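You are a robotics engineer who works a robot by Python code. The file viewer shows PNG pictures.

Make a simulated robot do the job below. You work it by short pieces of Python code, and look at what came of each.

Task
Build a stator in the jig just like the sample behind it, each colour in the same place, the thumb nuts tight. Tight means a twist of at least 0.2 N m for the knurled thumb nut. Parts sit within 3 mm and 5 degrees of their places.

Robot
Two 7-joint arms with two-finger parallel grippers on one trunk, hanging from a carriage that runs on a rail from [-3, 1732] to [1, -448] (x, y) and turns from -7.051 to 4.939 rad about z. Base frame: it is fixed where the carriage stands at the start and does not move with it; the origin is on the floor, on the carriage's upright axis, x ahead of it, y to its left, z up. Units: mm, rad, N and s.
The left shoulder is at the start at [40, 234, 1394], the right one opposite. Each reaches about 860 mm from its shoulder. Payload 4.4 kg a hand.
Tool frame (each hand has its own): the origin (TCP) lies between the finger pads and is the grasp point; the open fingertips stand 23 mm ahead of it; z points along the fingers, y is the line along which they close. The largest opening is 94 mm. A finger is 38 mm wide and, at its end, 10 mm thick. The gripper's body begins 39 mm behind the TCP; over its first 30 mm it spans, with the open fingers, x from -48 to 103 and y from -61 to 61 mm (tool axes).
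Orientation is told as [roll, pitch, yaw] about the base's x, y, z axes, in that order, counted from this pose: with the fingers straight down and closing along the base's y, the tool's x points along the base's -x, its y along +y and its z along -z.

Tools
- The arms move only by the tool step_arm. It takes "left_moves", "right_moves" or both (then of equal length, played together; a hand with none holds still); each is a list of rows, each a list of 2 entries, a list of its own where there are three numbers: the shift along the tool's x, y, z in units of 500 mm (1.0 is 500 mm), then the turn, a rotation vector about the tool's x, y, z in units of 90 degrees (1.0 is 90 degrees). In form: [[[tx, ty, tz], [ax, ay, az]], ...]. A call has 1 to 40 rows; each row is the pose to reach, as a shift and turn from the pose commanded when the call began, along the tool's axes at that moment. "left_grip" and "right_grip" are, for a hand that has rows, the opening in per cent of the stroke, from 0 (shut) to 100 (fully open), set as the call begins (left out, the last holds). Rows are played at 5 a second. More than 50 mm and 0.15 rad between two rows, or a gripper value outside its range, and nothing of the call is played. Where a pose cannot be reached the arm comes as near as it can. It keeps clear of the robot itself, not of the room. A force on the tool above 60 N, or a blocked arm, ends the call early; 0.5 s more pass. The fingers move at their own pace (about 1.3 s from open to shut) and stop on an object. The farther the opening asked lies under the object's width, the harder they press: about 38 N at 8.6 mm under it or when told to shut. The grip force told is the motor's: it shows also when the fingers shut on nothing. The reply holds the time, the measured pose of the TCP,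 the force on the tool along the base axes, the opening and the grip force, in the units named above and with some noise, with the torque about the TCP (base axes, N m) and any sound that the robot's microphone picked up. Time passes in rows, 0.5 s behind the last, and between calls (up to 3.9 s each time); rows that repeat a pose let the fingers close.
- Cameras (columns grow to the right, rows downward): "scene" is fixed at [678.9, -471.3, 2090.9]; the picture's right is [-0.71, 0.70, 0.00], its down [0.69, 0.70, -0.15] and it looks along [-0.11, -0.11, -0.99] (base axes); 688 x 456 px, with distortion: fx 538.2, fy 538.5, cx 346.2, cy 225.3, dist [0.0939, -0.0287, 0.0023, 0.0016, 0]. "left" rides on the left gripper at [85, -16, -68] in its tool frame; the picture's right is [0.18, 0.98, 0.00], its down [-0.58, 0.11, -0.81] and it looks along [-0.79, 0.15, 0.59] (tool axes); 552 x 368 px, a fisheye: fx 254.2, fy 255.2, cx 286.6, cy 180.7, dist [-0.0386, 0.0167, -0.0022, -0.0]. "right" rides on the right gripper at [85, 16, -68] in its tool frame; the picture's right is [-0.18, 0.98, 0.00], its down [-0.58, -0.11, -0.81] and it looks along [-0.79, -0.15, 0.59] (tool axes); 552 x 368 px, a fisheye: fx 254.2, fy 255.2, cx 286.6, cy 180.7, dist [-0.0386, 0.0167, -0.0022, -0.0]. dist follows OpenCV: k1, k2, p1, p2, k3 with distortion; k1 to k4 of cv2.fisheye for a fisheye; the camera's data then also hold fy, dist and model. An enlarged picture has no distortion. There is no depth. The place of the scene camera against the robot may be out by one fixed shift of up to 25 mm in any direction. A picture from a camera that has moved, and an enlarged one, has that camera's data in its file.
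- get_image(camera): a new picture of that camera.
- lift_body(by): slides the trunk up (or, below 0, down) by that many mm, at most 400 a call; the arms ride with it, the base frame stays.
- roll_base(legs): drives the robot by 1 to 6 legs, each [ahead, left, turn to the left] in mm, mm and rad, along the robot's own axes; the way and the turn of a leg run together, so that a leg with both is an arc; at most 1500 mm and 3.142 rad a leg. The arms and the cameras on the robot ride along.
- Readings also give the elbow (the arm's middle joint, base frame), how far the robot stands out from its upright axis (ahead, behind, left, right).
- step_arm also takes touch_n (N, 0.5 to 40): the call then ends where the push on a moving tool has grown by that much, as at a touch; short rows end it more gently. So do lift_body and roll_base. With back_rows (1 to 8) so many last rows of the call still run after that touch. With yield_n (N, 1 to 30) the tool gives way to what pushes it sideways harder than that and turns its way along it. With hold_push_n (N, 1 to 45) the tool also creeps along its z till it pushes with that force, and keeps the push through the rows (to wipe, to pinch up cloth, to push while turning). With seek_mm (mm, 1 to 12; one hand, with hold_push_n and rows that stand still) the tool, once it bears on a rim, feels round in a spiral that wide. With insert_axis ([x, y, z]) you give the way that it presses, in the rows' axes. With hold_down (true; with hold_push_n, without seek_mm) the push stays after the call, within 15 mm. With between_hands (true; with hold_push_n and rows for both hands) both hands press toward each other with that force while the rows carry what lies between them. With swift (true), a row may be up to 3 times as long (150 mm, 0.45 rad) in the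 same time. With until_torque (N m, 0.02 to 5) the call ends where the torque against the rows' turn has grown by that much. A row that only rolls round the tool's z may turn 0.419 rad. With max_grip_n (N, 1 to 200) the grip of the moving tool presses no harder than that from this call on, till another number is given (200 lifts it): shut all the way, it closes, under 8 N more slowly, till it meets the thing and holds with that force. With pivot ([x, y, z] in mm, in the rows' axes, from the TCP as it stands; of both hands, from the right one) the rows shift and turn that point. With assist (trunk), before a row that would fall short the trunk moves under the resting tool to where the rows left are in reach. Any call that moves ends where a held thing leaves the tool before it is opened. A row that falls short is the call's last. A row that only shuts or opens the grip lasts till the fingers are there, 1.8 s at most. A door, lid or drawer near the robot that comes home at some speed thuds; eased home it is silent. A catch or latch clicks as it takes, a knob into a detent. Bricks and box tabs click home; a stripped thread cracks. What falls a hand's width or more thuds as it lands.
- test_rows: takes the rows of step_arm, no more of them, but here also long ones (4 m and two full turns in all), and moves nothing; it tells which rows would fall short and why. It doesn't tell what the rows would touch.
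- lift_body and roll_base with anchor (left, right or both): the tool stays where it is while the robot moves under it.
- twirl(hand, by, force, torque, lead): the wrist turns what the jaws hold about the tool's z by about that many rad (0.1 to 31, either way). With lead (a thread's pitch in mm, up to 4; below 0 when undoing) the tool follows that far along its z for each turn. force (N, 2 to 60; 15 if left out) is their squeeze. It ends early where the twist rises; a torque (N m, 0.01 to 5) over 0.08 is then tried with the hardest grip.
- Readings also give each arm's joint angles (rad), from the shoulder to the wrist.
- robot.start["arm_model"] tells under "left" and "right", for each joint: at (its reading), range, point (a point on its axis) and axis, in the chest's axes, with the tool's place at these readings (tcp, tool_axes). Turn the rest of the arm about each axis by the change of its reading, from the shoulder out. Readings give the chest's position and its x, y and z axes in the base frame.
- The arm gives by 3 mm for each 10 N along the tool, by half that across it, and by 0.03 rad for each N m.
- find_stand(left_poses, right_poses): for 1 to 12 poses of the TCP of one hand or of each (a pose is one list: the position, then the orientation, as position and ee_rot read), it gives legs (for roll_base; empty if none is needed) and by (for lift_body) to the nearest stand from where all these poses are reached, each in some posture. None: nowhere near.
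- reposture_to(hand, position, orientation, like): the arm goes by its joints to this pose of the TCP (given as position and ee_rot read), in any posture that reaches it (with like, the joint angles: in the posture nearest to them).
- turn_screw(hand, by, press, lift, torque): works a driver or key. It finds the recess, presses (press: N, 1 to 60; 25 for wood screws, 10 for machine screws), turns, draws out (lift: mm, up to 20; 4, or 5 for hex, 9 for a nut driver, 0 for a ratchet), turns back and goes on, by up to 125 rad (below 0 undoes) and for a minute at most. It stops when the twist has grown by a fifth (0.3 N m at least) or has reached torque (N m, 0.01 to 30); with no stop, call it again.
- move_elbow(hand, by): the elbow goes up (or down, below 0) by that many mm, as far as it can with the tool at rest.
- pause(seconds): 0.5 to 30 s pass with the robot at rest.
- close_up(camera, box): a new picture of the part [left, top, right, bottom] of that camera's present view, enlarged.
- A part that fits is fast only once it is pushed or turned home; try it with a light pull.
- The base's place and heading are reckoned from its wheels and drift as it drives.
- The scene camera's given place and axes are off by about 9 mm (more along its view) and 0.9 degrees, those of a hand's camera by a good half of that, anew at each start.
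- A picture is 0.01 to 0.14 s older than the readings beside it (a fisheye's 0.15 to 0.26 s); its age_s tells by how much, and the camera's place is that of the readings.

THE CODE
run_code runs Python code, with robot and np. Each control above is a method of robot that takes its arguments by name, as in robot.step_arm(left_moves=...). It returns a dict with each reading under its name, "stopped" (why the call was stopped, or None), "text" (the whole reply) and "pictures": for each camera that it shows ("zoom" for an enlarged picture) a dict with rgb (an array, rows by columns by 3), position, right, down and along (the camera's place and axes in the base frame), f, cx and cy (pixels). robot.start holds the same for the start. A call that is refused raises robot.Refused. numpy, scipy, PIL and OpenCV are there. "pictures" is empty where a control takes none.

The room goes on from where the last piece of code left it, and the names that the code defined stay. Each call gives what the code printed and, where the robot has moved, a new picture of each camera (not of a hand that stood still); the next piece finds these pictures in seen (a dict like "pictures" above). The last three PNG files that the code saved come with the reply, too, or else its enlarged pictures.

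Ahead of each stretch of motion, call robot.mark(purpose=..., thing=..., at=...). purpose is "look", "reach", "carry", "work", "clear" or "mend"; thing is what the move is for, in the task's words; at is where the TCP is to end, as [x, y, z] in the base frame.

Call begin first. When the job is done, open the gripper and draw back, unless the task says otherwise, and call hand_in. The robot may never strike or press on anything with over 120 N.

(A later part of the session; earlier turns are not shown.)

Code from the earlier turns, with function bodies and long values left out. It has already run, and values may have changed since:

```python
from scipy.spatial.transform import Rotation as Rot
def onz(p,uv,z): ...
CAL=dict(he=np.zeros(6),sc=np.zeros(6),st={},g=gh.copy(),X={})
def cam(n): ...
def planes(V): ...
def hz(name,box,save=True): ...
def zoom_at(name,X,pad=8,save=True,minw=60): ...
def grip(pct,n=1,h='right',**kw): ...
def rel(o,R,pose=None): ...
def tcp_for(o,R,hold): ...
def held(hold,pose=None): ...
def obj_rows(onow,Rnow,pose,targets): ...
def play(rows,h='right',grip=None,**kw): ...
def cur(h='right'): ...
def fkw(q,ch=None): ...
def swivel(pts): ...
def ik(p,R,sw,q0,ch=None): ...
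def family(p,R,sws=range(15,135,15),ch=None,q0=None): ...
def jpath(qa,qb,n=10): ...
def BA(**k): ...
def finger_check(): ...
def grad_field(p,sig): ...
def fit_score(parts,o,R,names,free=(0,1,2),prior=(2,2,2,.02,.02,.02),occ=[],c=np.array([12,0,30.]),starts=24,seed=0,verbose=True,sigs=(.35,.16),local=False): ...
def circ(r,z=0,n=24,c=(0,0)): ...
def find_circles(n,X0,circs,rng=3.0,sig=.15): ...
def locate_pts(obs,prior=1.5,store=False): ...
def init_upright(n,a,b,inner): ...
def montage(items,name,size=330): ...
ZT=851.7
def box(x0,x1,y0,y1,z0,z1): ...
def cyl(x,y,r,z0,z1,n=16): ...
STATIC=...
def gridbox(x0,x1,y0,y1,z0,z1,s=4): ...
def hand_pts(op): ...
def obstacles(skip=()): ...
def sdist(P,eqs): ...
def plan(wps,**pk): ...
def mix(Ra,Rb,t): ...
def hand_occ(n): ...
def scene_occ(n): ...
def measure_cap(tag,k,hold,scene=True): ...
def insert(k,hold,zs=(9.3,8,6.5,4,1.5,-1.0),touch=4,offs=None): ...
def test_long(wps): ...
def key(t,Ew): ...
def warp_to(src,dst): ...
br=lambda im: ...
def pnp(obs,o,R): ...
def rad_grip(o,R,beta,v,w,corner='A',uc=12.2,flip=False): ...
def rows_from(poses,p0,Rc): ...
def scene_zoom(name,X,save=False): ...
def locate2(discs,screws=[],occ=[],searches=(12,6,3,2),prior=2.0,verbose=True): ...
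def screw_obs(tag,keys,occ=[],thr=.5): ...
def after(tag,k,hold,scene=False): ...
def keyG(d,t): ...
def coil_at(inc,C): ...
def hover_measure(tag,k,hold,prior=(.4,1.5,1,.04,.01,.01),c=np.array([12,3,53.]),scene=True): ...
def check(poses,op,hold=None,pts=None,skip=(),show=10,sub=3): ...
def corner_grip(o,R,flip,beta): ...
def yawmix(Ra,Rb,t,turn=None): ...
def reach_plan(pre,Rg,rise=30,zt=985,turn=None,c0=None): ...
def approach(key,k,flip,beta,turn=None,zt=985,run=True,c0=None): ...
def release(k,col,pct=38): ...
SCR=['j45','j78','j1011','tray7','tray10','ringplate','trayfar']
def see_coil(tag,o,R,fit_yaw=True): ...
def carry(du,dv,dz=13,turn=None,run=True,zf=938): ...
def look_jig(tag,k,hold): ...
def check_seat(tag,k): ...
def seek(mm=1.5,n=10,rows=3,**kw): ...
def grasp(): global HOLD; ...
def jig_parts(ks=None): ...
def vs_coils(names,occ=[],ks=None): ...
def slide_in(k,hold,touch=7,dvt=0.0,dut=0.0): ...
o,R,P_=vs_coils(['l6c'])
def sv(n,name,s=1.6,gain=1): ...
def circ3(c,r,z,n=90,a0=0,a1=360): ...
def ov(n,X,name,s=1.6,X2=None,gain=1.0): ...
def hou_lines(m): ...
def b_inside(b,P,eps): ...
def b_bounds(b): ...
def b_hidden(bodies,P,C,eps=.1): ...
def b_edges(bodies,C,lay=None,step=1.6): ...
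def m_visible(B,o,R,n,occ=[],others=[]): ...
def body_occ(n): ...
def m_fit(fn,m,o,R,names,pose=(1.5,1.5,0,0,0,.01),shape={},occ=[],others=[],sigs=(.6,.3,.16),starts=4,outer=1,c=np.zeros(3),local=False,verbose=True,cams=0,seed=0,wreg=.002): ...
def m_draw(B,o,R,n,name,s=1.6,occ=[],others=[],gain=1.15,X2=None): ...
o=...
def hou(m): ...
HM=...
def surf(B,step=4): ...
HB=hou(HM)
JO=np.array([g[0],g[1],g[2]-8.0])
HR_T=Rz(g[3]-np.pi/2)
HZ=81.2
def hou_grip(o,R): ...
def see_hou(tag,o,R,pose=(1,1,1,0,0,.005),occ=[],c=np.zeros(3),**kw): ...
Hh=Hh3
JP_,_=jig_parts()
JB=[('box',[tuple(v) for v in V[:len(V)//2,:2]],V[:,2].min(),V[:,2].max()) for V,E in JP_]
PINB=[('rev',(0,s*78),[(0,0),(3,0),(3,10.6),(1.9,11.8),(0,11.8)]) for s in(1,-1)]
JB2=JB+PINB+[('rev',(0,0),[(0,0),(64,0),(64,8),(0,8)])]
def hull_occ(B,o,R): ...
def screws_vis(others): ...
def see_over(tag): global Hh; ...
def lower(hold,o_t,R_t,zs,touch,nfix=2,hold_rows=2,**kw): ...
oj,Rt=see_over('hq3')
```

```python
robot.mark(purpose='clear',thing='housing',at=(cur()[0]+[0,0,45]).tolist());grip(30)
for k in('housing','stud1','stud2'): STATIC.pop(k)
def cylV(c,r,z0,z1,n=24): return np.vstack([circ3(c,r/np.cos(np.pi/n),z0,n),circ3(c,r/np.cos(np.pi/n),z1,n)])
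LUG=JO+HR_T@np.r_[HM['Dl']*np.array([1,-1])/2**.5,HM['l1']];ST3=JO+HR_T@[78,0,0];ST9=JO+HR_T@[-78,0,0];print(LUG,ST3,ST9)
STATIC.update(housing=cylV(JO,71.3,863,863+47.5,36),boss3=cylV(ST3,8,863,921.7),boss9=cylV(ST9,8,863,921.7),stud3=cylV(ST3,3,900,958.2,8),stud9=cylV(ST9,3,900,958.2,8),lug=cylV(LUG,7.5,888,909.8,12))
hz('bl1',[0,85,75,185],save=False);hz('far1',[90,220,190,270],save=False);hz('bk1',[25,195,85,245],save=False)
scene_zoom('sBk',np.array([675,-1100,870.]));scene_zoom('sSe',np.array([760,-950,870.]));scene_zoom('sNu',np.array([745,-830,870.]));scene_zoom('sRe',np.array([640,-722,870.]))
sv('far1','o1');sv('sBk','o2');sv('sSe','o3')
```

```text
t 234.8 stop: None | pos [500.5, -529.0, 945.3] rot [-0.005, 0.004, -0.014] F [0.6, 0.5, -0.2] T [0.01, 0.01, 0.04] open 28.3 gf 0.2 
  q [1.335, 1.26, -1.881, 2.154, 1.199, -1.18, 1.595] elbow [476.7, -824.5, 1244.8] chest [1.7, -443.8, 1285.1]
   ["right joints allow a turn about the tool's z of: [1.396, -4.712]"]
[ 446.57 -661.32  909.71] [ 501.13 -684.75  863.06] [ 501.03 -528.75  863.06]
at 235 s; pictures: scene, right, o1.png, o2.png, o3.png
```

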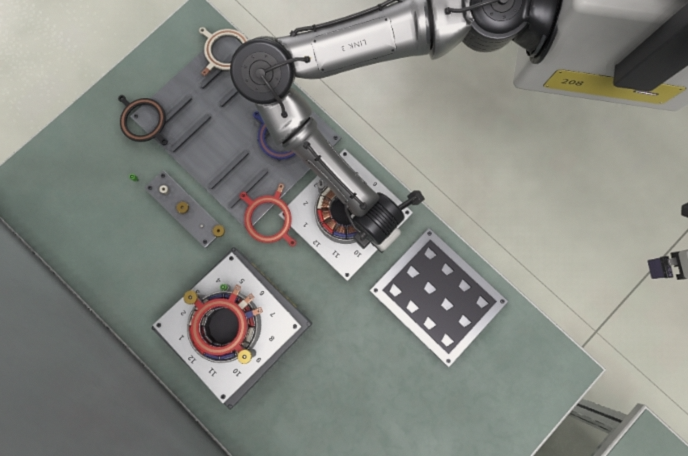

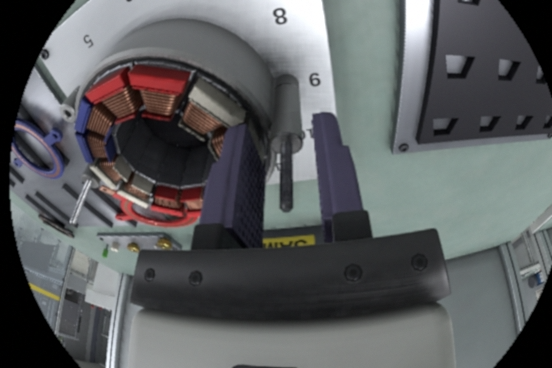

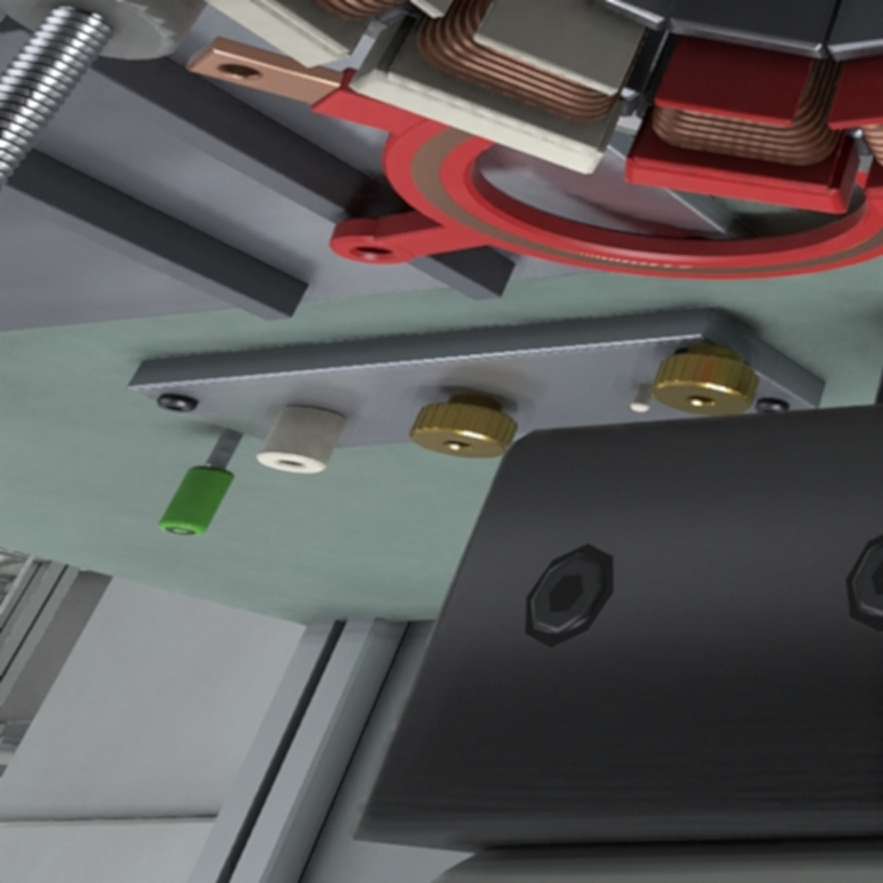

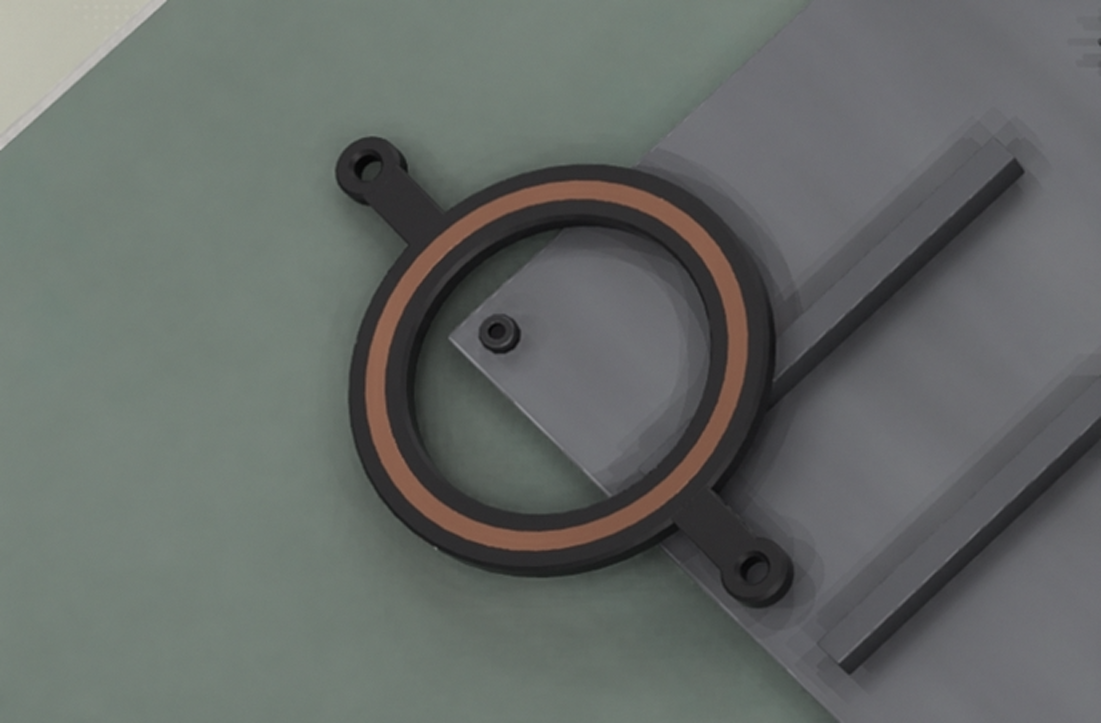

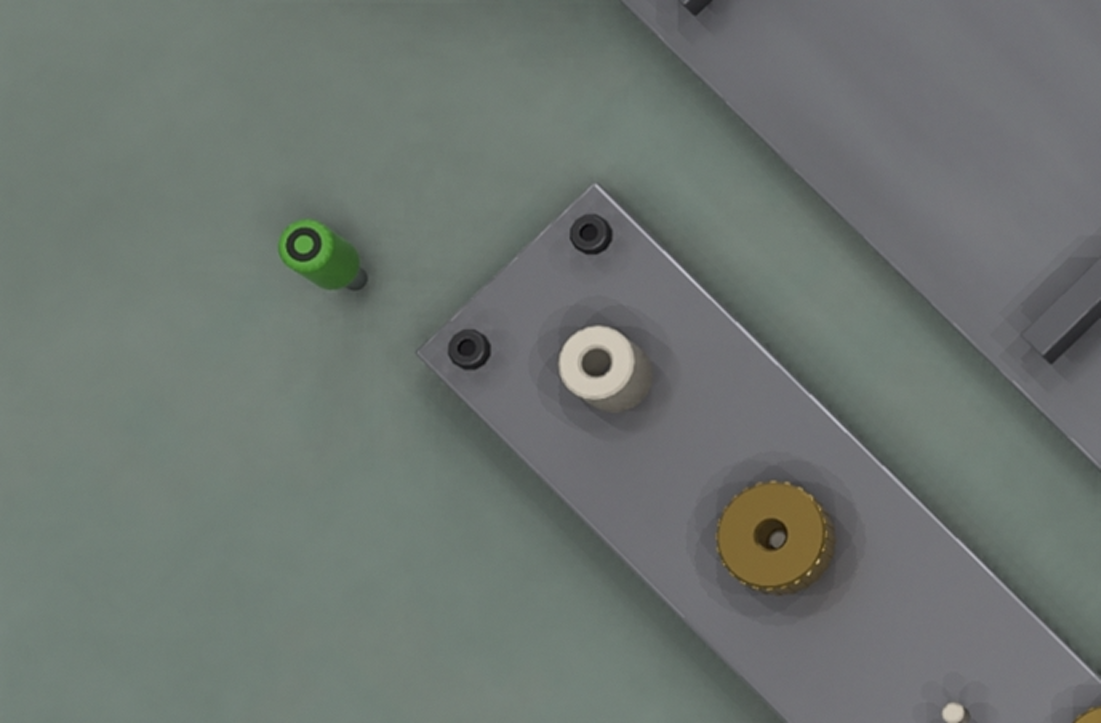

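```python
so=screw_obs('rl1',['tray10','j1011','j45']);locate2([],so,searches=(2,),prior=1.5)
zoom_at('rl1c',np.vstack([circ3(JO,70,JO[2]+58,20),circ3(JO,85,JO[2],20)]),pad=4,save=False)
def sens(m): return [('rev',(0,0),[(0,0),(m['rp'],0),(m['rp'],m['hp']),(0,m['hp'])]),('rev',(0,0),[(0,m['hp']),(m['r'],m['hp']),(m['r'],m['h']-1),(m['r']-1,m['h']),(0,m['h'])]),('line',(0,0),[(m['r1'],m['h']),(m['r2'],m['h'])])]
SM=dict(rp=2.5,hp=15.,r=6.,h=33.,r1=3.9,r2=2.3)
zoom_at('se1',np.array([[780,-1009,850],[780,-1009,886.]]),minw=60,save=False)
so_,_,SM=m_fit(sens,SM,np.array([780,-1009,ZT]),np.eye(3),['sSe','se1'],pose=(1.5,1.5,0,0,0,0),shape=dict(rp=.4,hp=1.5,r=.4,h=1.5,r1=.3,r2=.3),starts=4,outer=2,cams=1.,wreg=.001)
m_draw(sens(SM),so_+m_fit.dc[0],np.eye(3),'sSe','o1',2);m_draw(sens(SM),so_+m_fit.dc[1],np.eye(3),'se1','o2',1.6);sv('sNu','o3')
```

```text
tray10 score 0.73 shift mm [0.47 1.31]
station [-0.8  -0.28 -1.06 -0.08  0.1   0.03] +- [1.09 0.51 0.95] n [] 1 med 0.02
score [0.611] [0.6  0.64] moved [-1.06 -1.25  0.  ] [0. 0. 0.] o [  778.94 -1010.25   851.7 ] rpy [0. 0. 0.] {'rp': 2.95, 'hp': 13.8, 'r': 6.13, 'h': 33.5, 'r1': 4.1, 'r2': 2.28} [[1.03, 0.88, -0.68], [-0.71, -0.72, 0.51]]
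at 235 s; pictures: o1.png, o2.png, o3.png
```

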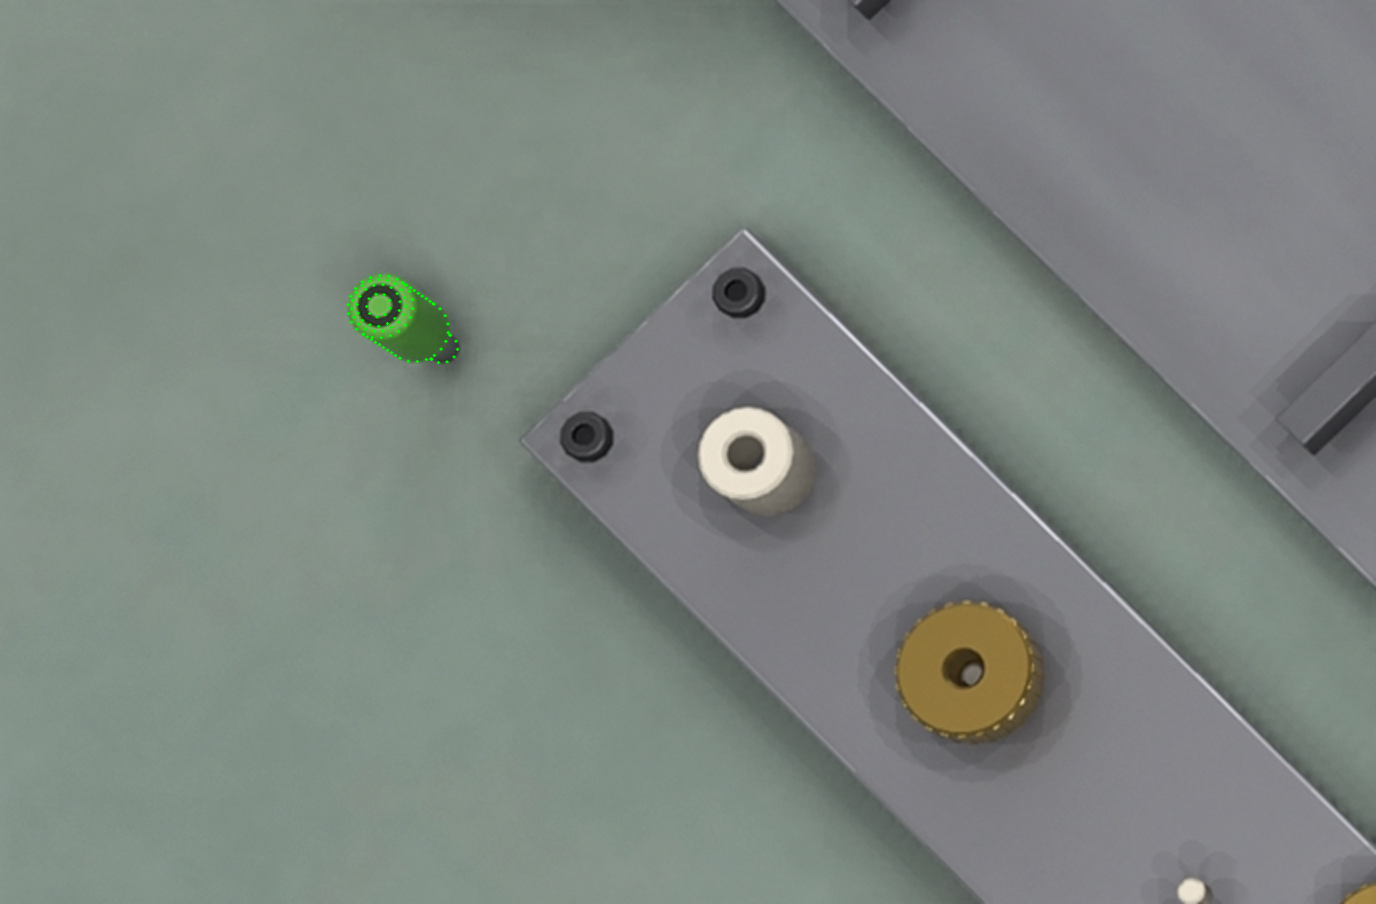

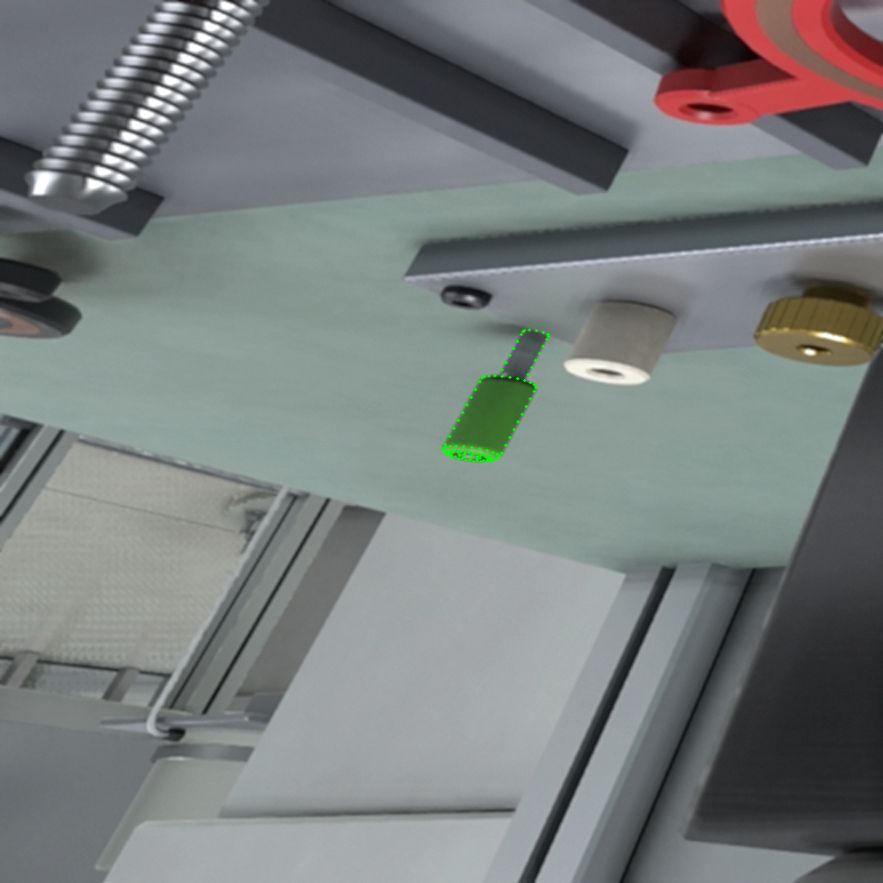

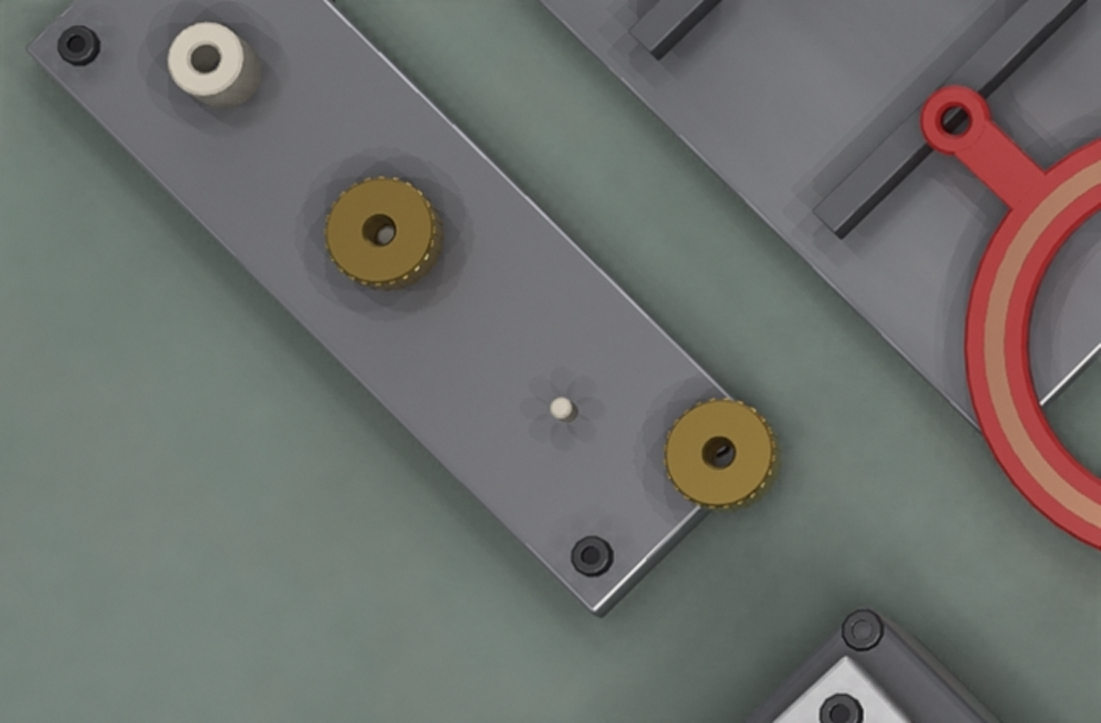

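```python
def rect(r0,r1,w,a):
    c,s=np.cos(a),np.sin(a);return [(r*c-v*s,r*s+v*c) for r,v in((r0,-w/2),(r1,-w/2),(r1,w/2),(r0,w/2))]
TAB=dict(k=None,b=150,w=180,r=210)
def ringB(m,col):
    t=m['t'];c=.4;B=[('rev',(0,0),[(m['Ri'],0),(m['Ro'],0),(m['Ro'],t),(m['Ri'],t)]),('line',(0,0),[(m['c1'],t),(m['c2'],t)])]
    for s in(1,-1):
        B+=[('box',rect(m['Ro']-1,78-m['rh']-2,m['w'],s*np.pi/2),0,t),('rev',(0,78*s),[(m['rh'],0),(m['re'],0),(m['re'],t),(m['rh']+m['ch'],t),(m['rh'],t-m['ch'])])]
    if TAB[col] is not None:
        a=np.radians(TAB[col]);B+=[('box',rect(m['Ro']-1,m['t1'],m['wt'],a),0,t),('box',rect(m['t1']-1,m['t2'],m['wc'],a),t/2-1,t/2+1),('line',(m['th']*np.cos(a),m['th']*np.sin(a)),[(3.,t/2+1)])]
    return B
RM=dict(t=5.,Ri=38.5,Ro=53.,c1=43.,c2=48.,w=12.,rh=3.4,re=8.5,ch=1.,t1=68.,t2=88.,wt=12.,wc=11.,th=81.)
p=cam('sBk');e=onz(p,np.array([[368,166],[754,568]])/1.6,866);print(e,np.linalg.norm(e[0]-e[1]))
p=cam('sRe');sv('sRe','o1');sv('a9','o2');sv('a8','o3')
```

```text
[[  669.96 -1172.61   866.  ]
 [  674.03 -1028.45   866.  ]] 144.22160655062157
at 235 s; pictures: o1.png, o2.png, o3.png
```

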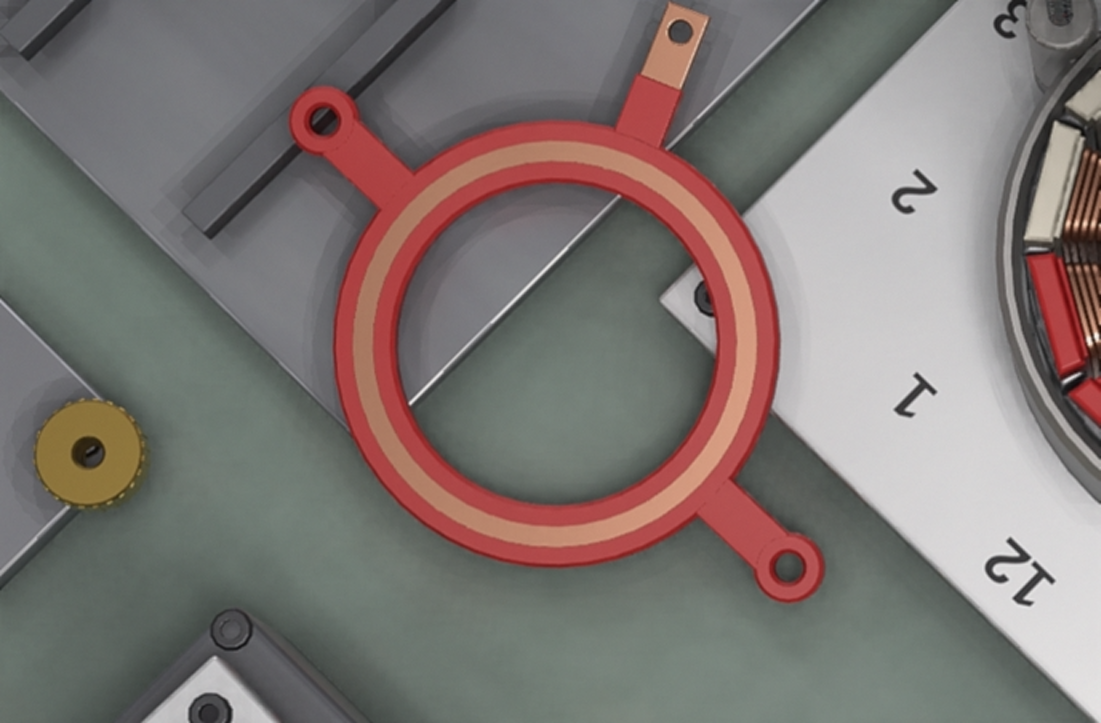

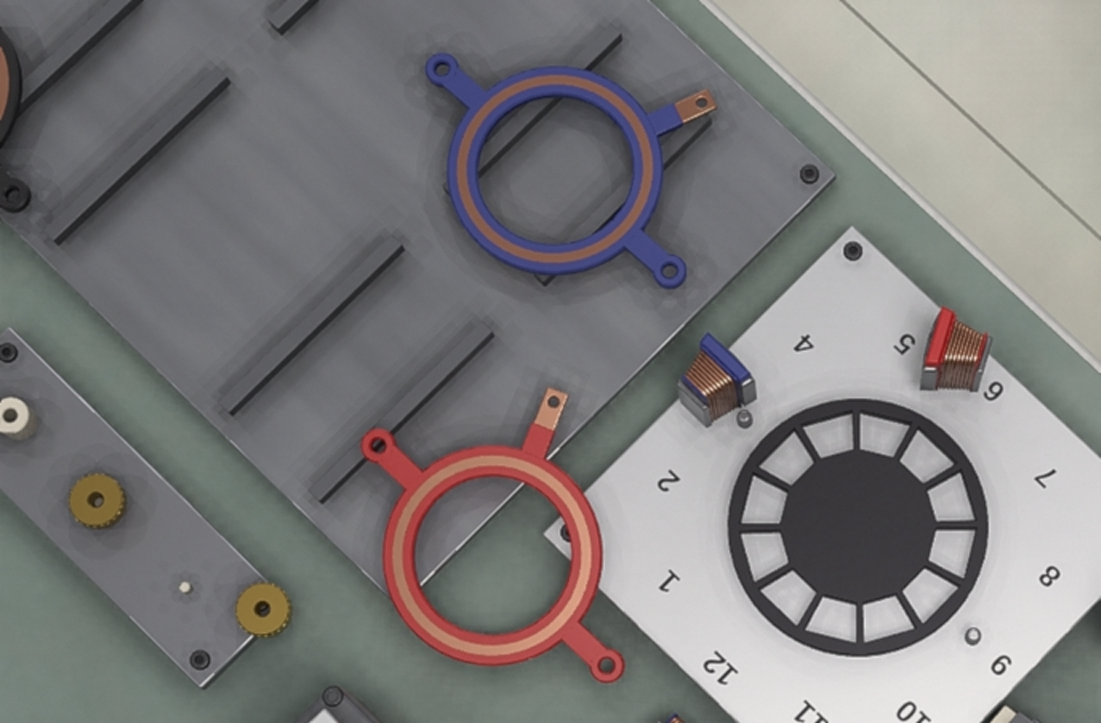

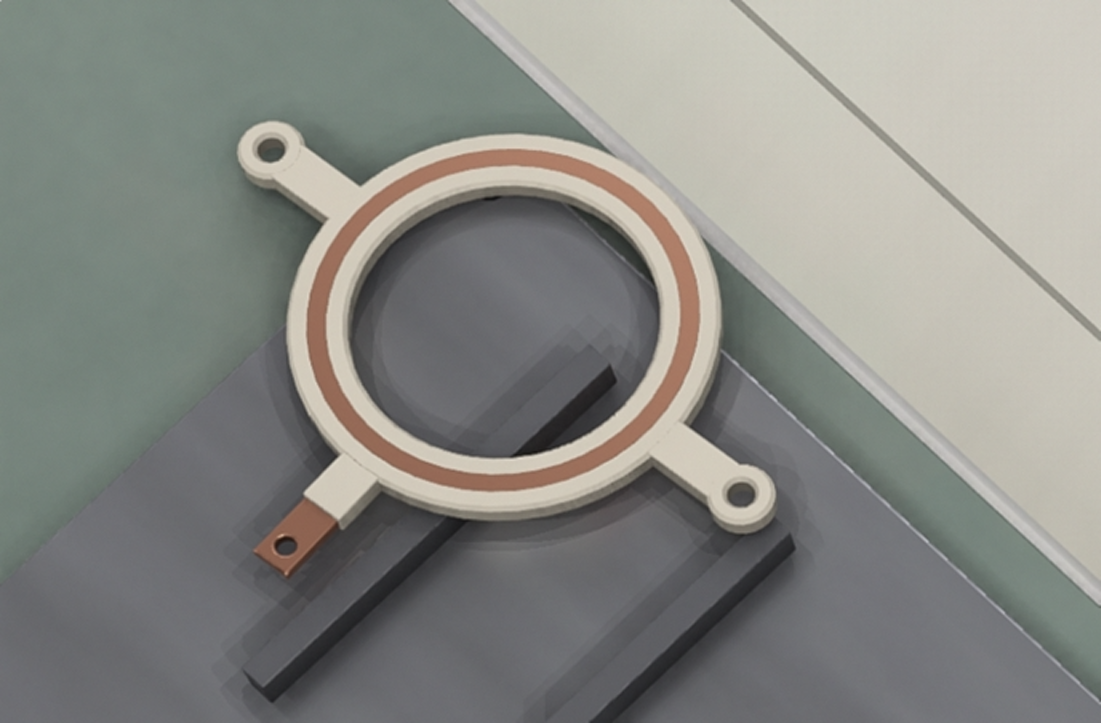

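```python
def ringB(m,col):
    t=m['t'];B=[('rev',(0,0),[(m['Ri'],0),(m['Ro'],0),(m['Ro'],t),(m['Ri'],t)]),('line',(0,0),[(m['c1'],t),(m['c2'],t)])]
    for s in(1,-1):
        B+=[('box',rect(m['Ro']-1.5,78-m['rh']-2,m['w'],s*np.pi/2),0,t),('rev',(0,78*s),[(m['rh'],0),(m['re'],0),(m['re'],t),(m['rh']+m['ch'],t),(m['rh'],t-m['ch'])])]
    if col!='k':
        a=np.radians(180+dict(b=-1,w=0,r=1)[col]*m['ta']);B+=[('box',rect(m['Ro']-1.5,m['t1'],m['wt'],a),0,t),('box',rect(m['t1']-1,m['t2'],m['wc'],a),t/2-1,t/2+1),('line',(m['th']*np.cos(a),m['th']*np.sin(a)),[(2.8,t/2+1)])]
    return B
def ring_init(n,e9,e3,z9,z3,s=1.6):
    p=cam(n);a=onz(p,np.array([e9])/s,z9)[0];b=onz(p,np.array([e3])/s,z3)[0];y=(a-b)/np.linalg.norm(a-b);x=np.cross(y,[0,0,1]);x/=np.linalg.norm(x);R=np.c_[x,y,np.cross(x,y)];print('ear distance',np.linalg.norm(a-b));return (a+b)/2-R[:,2]*5,R
RM.update(ta=20.,Ri=38.,Ro=53.,t1=67.5,t2=87.,th=80.5,wt=12.,wc=10.5,re=8.)
RING={}
o,R=ring_init('sRe',(789,567),(323,119),870,872)
o,R,_=m_fit(lambda m:ringB(m,'r'),RM,o,R,['sRe','rr1','rr2'],pose=(1.5,1.5,2,.02,.02,.005),starts=4,cams=.5)
o,R,RM2=m_fit(lambda m:ringB(m,'r'),RM,o,R,['sRe','rr1','rr2'],pose=(1,1,1,.01,.01,.005),shape={k:(.5 if k not in('ch',) else .2) for k in RM},starts=1,outer=2,cams=.7,wreg=.001)
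m_draw(ringB(RM2,'r'),o+m_fit.dc[0],R,'sRe','o1',1.8);m_draw(ringB(RM2,'r'),o+m_fit.dc[1],R,'rr1','o2',1.8);m_draw(ringB(RM2,'r'),o+m_fit.dc[2],R,'rr2','o3',1.8);RING['r']=(o,R)
```

```text
Traceback (most recent call last):
  File "code159", line 12, in <module>
    o,R=ring_init('sRe',(789,567),(323,119),870,872)
        ~~~~~~~~~^^^^^^^^^^^^^^^^^^^^^^^^^^^^^^^^^^^
  File "code159", line 9, in ring_init
    p=cam(n);a=onz(p,np.array([e9])/s,z9)[0];b=onz(p,np.array([e3])/s,z3)[0];y=(a-b)/np.linalg.norm(a-b);x=np.cross(y,[0,0,1]);x/=np.linalg.norm(x);R=np.c_[x,y,np.cross(x,y)];print('ear distance',np.linalg.norm(a-b));return (a+b)/2-R[:,2]*5,R
                                                                                                           ~~~~~~~~^^^^^^^^^^^
ValueError: At least one array has zero dimension
at 235 s; pictures: none, as the robot has not moved
```

```python
def ring_init(n,e9,e3,z9,z3,s=1.6):
    p=cam(n);a=np.ravel(onz(p,np.array(e9)/s,z9));b=np.ravel(onz(p,np.array(e3)/s,z3));y=(a-b)/np.linalg.norm(a-b);x=np.cross(y,[0,0,1]);x/=np.linalg.norm(x);R=np.c_[x,y,np.cross(x,y)];print('ear distance',np.linalg.norm(a-b));return (a+b)/2-R[:,2]*5,R
o,R=ring_init('sRe',(789,567),(323,119),870,872)
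o,R,_=m_fit(lambda m:ringB(m,'r'),RM,o,R,['sRe','rr1','rr2'],pose=(1.5,1.5,2,.02,.02,.005),starts=4,cams=.5)
o,R,RM2=m_fit(lambda m:ringB(m,'r'),RM,o,R,['sRe','rr1','rr2'],pose=(1,1,1,.01,.01,.005),shape={k:(.5 if k not in('ch',) else .2) for k in RM},starts=1,outer=2,cams=.7,wreg=.001)
m_draw(ringB(RM2,'r'),o+m_fit.dc[0],R,'sRe','o1',1.8);m_draw(ringB(RM2,'r'),o+m_fit.dc[1],R,'rr1','o2',1.8);m_draw(ringB(RM2,'r'),o+m_fit.dc[2],R,'rr2','o3',1.8);RING['r']=(o,R)
```

```text
ear distance 157.454609545258
score [0.372, 0.371, 0.371, 0.371] [0.5  0.38 0.37] moved [-1.04 -0.49  0.51] [-4.29  3.14  0.15] o [ 635.1  -725.27  866.51] rpy [-4.99  3.17  0.46] {} [[0.52, 0.04, 0.1], [-0.12, 0.14, -0.02], [-0.34, -0.12, -0.01]]
score [0.479] [0.59 0.45 0.44] moved [ 0.14 -0.1  -0.6 ] [-0.54  1.39 -0.1 ] o [ 635.24 -725.37  865.92] rpy [-5.52  4.56  0.32] {'t': 5.3, 'Ri': 38.87, 'Ro': 53.54, 'c1': 43.57, 'c2': 48.37, 'w': 11.88, 'rh': 3.08, 're': 8.06, 'ch': 0.91, 't1': 67.53, 't2': 86.94, 'wt': 12.22, 'wc': 10.42, 'th': 80.48, 'ta': 19.88} [[0.62, 0.38, 0.01], [0.02, 0.13, -0.11], [-0.3, -0.37, -0.11]]
at 235 s; pictures: o1.png, o2.png, o3.png
```

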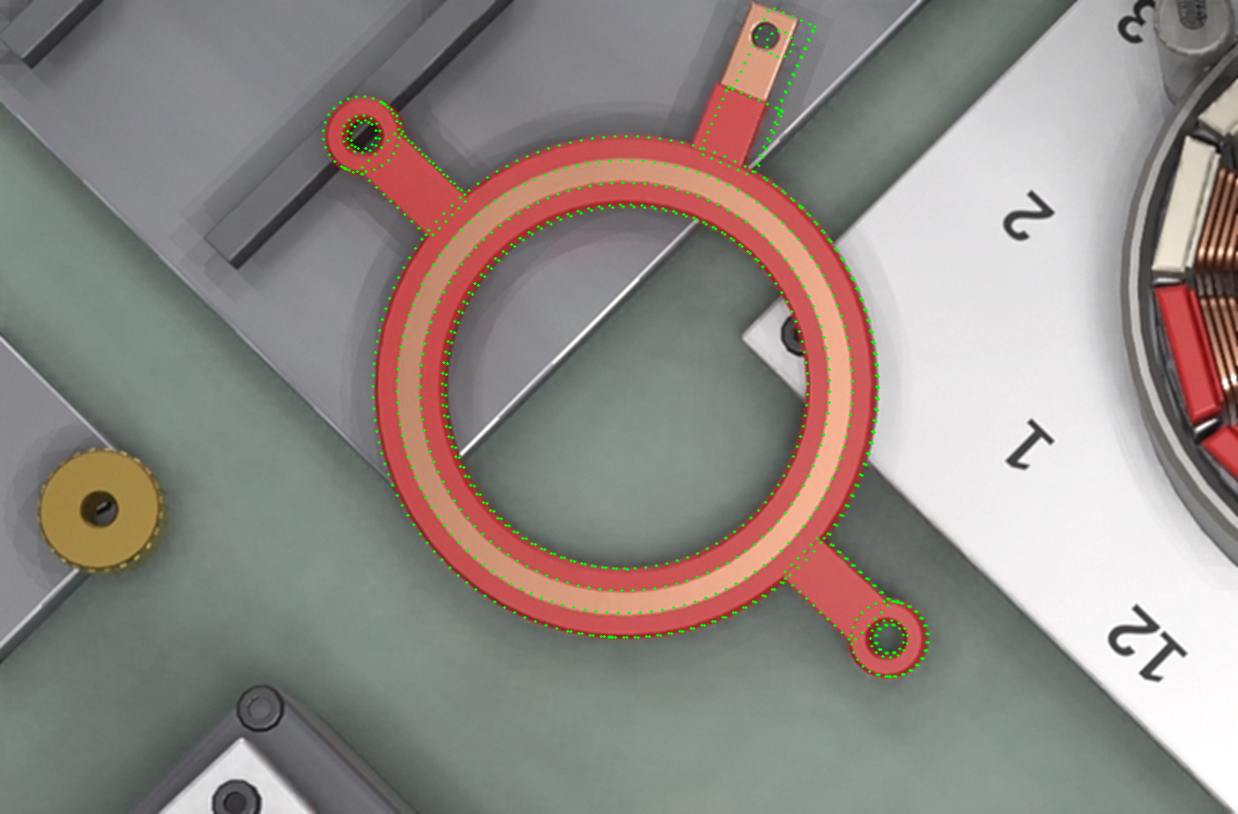

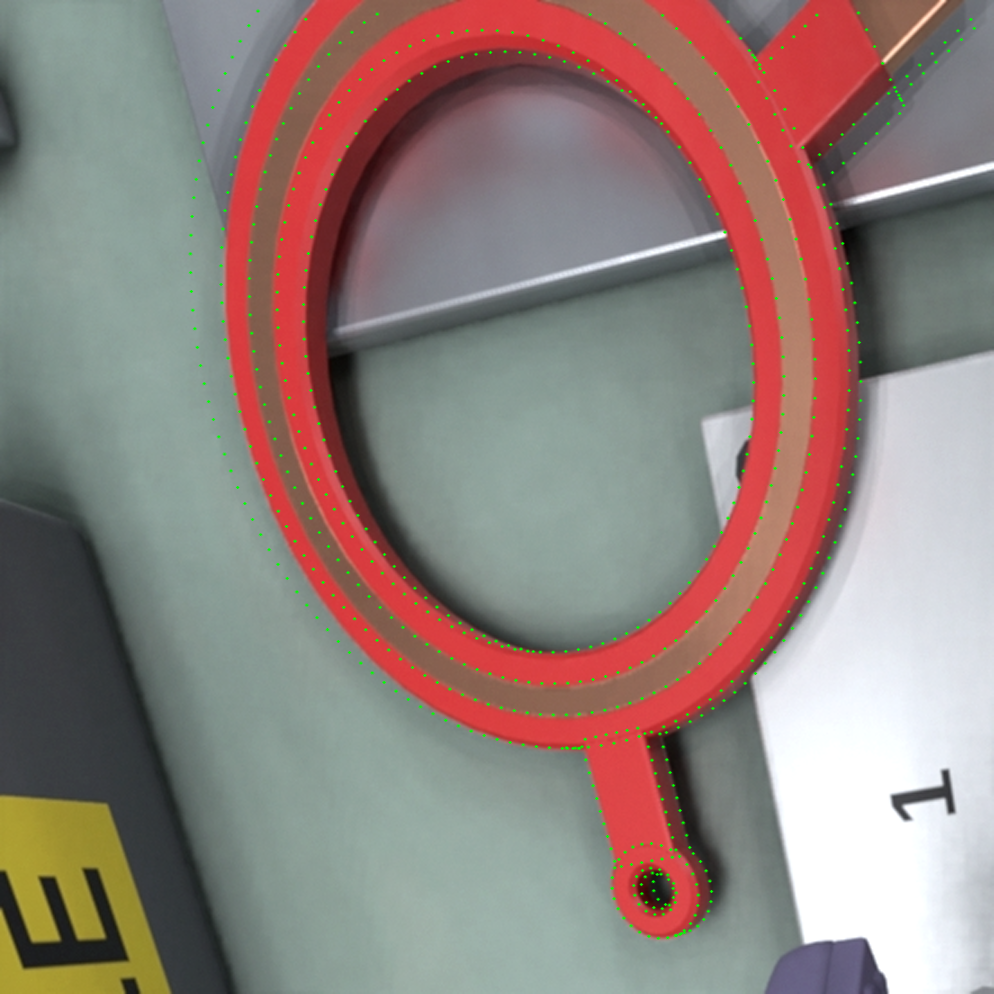

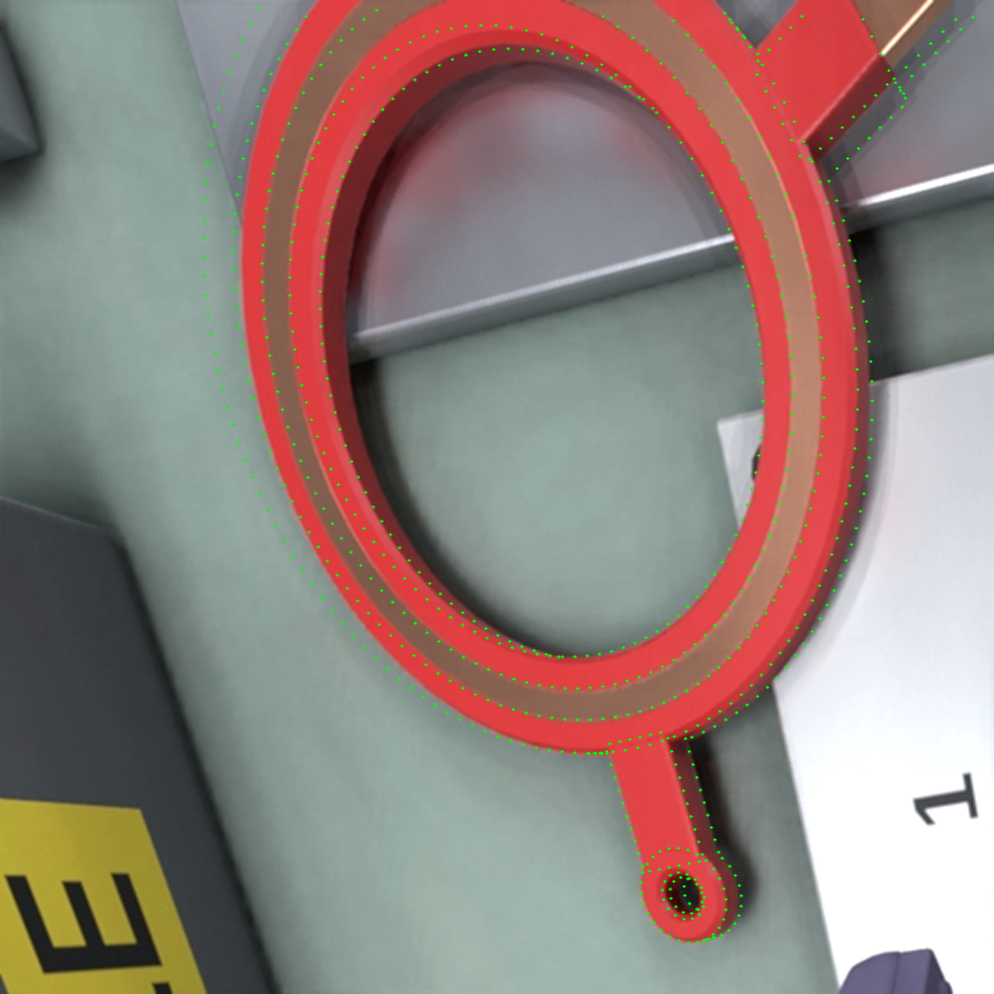

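```python
RM=dict(RM2,ta=22.5,Ri=38.6,Ro=53.5,c1=43.6,c2=48.4,t=5.,rh=3.3,ch=.8)
R=Rot.from_euler('xyz',[-5.5,8.5,.3],degrees=True).as_matrix();o=np.array([635.2,-725.3,864.])
o,R,_=m_fit(lambda m:ringB(m,'r'),RM,o,R,['sRe','rr1','rr2'],pose=(1.,1.,1.5,.02,.03,.005),starts=6,cams=.5,wreg=.001)
o,R,RM2=m_fit(lambda m:ringB(m,'r'),RM,o,R,['sRe','rr1','rr2'],pose=(1,1,1,.01,.01,.005),shape={k:(.5 if k not in('ch',) else .2) for k in RM},starts=1,outer=1,cams=.7,wreg=.001)
m_draw(ringB(RM2,'r'),o+m_fit.dc[0],R,'sRe','o1',1.8);m_draw(ringB(RM2,'r'),o+m_fit.dc[1],R,'rr1','o2',1.8);RING['r']=(o,R)
```

```text
score [0.549, 0.549, 0.549, 0.548] [0.59 0.54 0.54] moved [-0.26 -0.12 -0.16] [ 1.4  -1.05 -0.59] o [ 634.94 -725.42  863.84] rpy [-4.09  7.44 -0.1 ] {} [[0.72, 0.06, 0.2], [-0.13, 0.29, -0.09], [-0.46, -0.24, -0.01]]
score [0.58] [0.64 0.56 0.56] moved [ 0.26 -0.37 -0.58] [0.2  0.18 0.02] o [ 635.2  -725.79  863.25] rpy [-3.88  7.63 -0.05] {'t': 4.54, 'Ri': 38.77, 'Ro': 53.85, 'c1': 43.96, 'c2': 48.86, 'w': 11.91, 'rh': 3.08, 're': 8.31, 'ch': 0.75, 't1': 67.7, 't2': 86.91, 'wt': 11.95, 'wc': 10.5, 'th': 80.57, 'ta': 22.13} [[0.5, 0.18, 0.07], [0.14, 0.19, -0.17], [-0.18, -0.29, -0.02]]
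at 235 s; pictures: o1.png, o2.png
```

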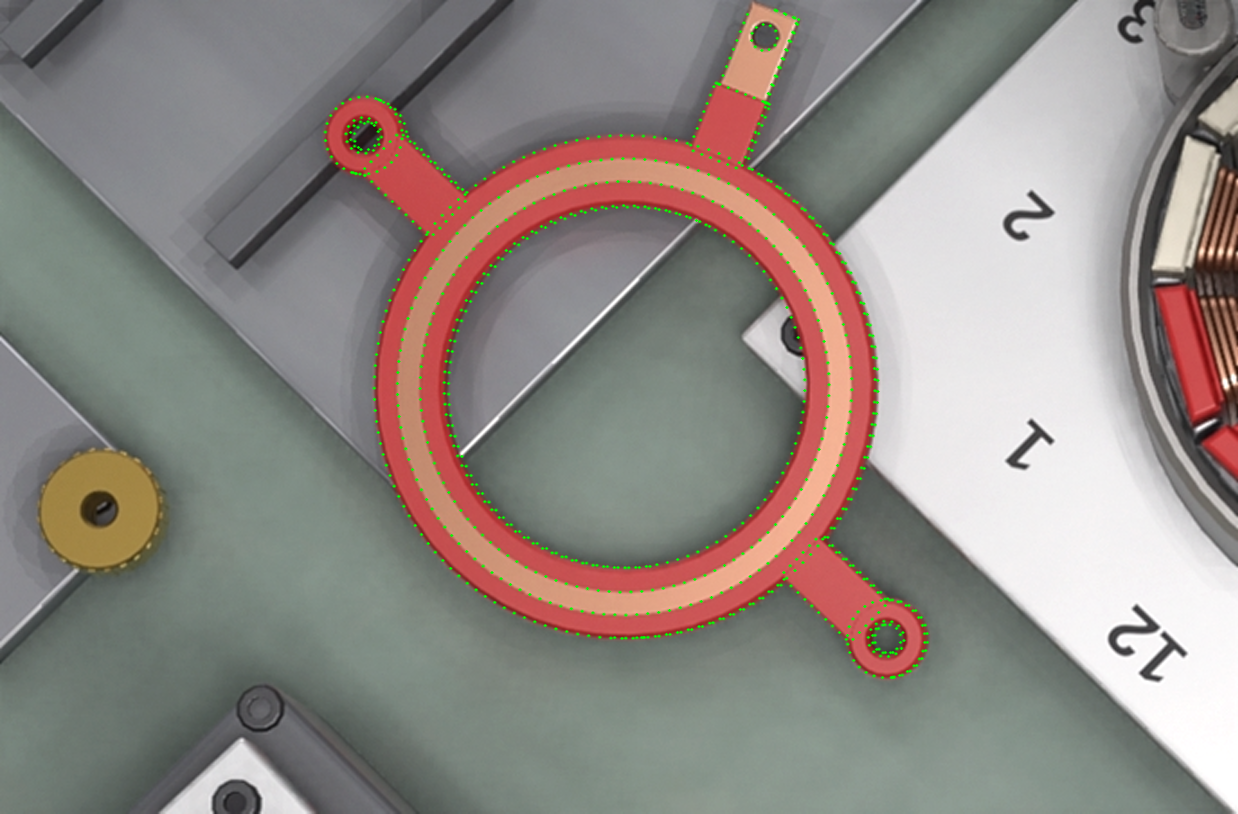

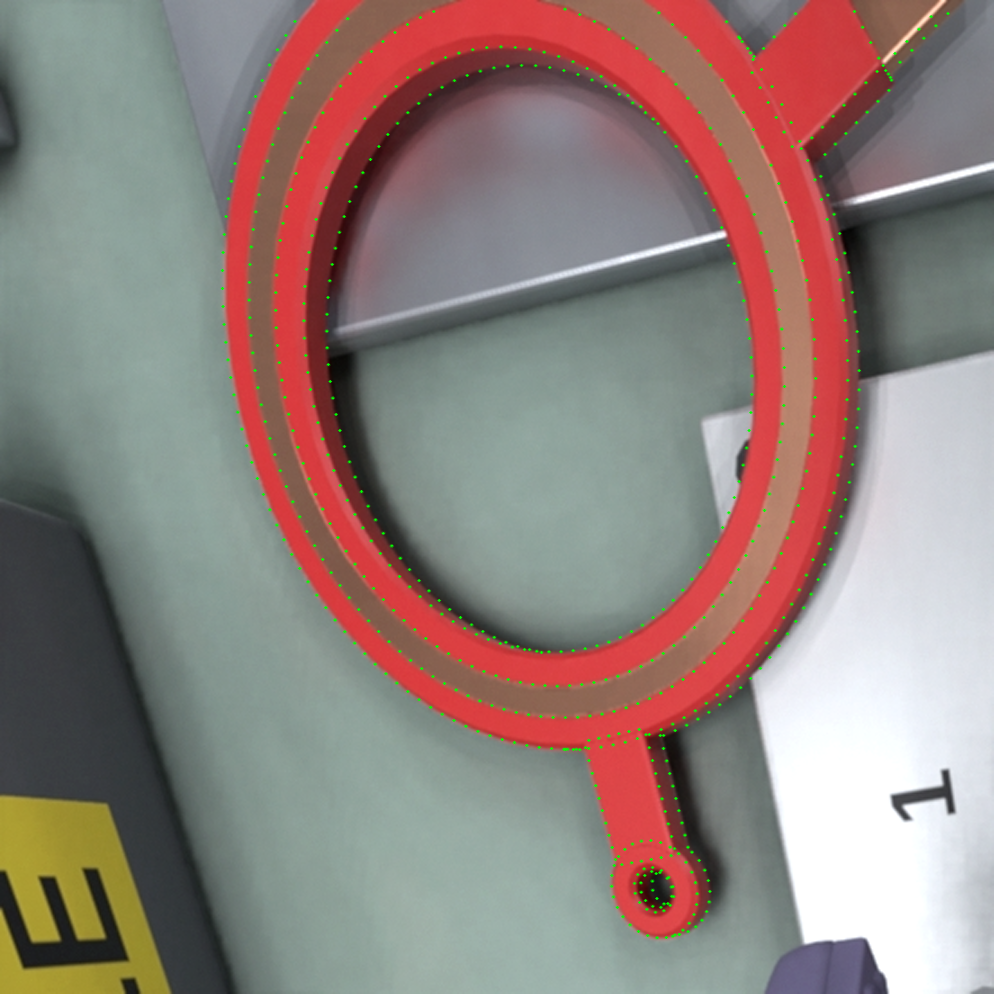

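```python
RM=dict(RM2,t=4.8)
o,R=ring_init('sBk',(754,568),(368,166),871,857)
zoom_at('bk2',np.vstack([circ3(o,80,865,12)]),pad=5,save=False)
o,R,_=m_fit(lambda m:ringB(m,'k'),RM,o,R,['sBk'],pose=(2,2,2,.04,.06,.01),starts=8,wreg=.001);RING['k']=(o,R);m_draw(ringB(RM,'k'),o,R,'sBk','o1',1.8,gain=1.8);m_draw(ringB(RM,'k'),o,R,'bk2','o2',1.8,gain=1.5)
o,R=ring_init('a8',(271,150),(741,494),864,878)
o,R,_=m_fit(lambda m:ringB(m,'w'),RM,o,R,['a8'],pose=(2,2,2,.04,.06,.01),starts=8,wreg=.001);RING['w']=(o,R);m_draw(ringB(RM,'w'),o,R,'a8','o3',1.8)
o,R=ring_init('a9',(670,270),(442,68),873,873)
o,R,_=m_fit(lambda m:ringB(m,'b'),RM,o,R,['a9','bl1'],pose=(2,2,2,.01,.01,.01),starts=6,wreg=.001,cams=.5);RING['b']=(o,R)
```

```text
ear distance 152.44887302590138
score [0.601, 0.6, 0.6, 0.598] [0.6] moved [0.14 0.36 1.65] [1.86 2.01 0.23] o [  672.13 -1101.17   860.67] rpy [ 7.08  2.06 -1.3 ] {} 
ear distance 158.1998533181543
score [0.692, 0.692, 0.692, 0.692] [0.69] moved [ 0.22 -0.68 -0.19] [-1.13 -5.35  0.03] o [  413.19 -1085.87   865.83] rpy [  -3.44    5.22 -174.41] {} 
ear distance 156.16108706536218
score [0.583, 0.583, 0.582, 0.582] [0.58 0.59] moved [-0.94 -1.22 -0.94] [-0.16  0.02  0.01] o [ 475.28 -842.4   867.06] rpy [-0.16  0.02  1.96] {} [[0.62, 0.17, -0.13], [-0.62, -0.19, 0.13]]
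at 235 s; pictures: o1.png, o2.png, o3.png
```

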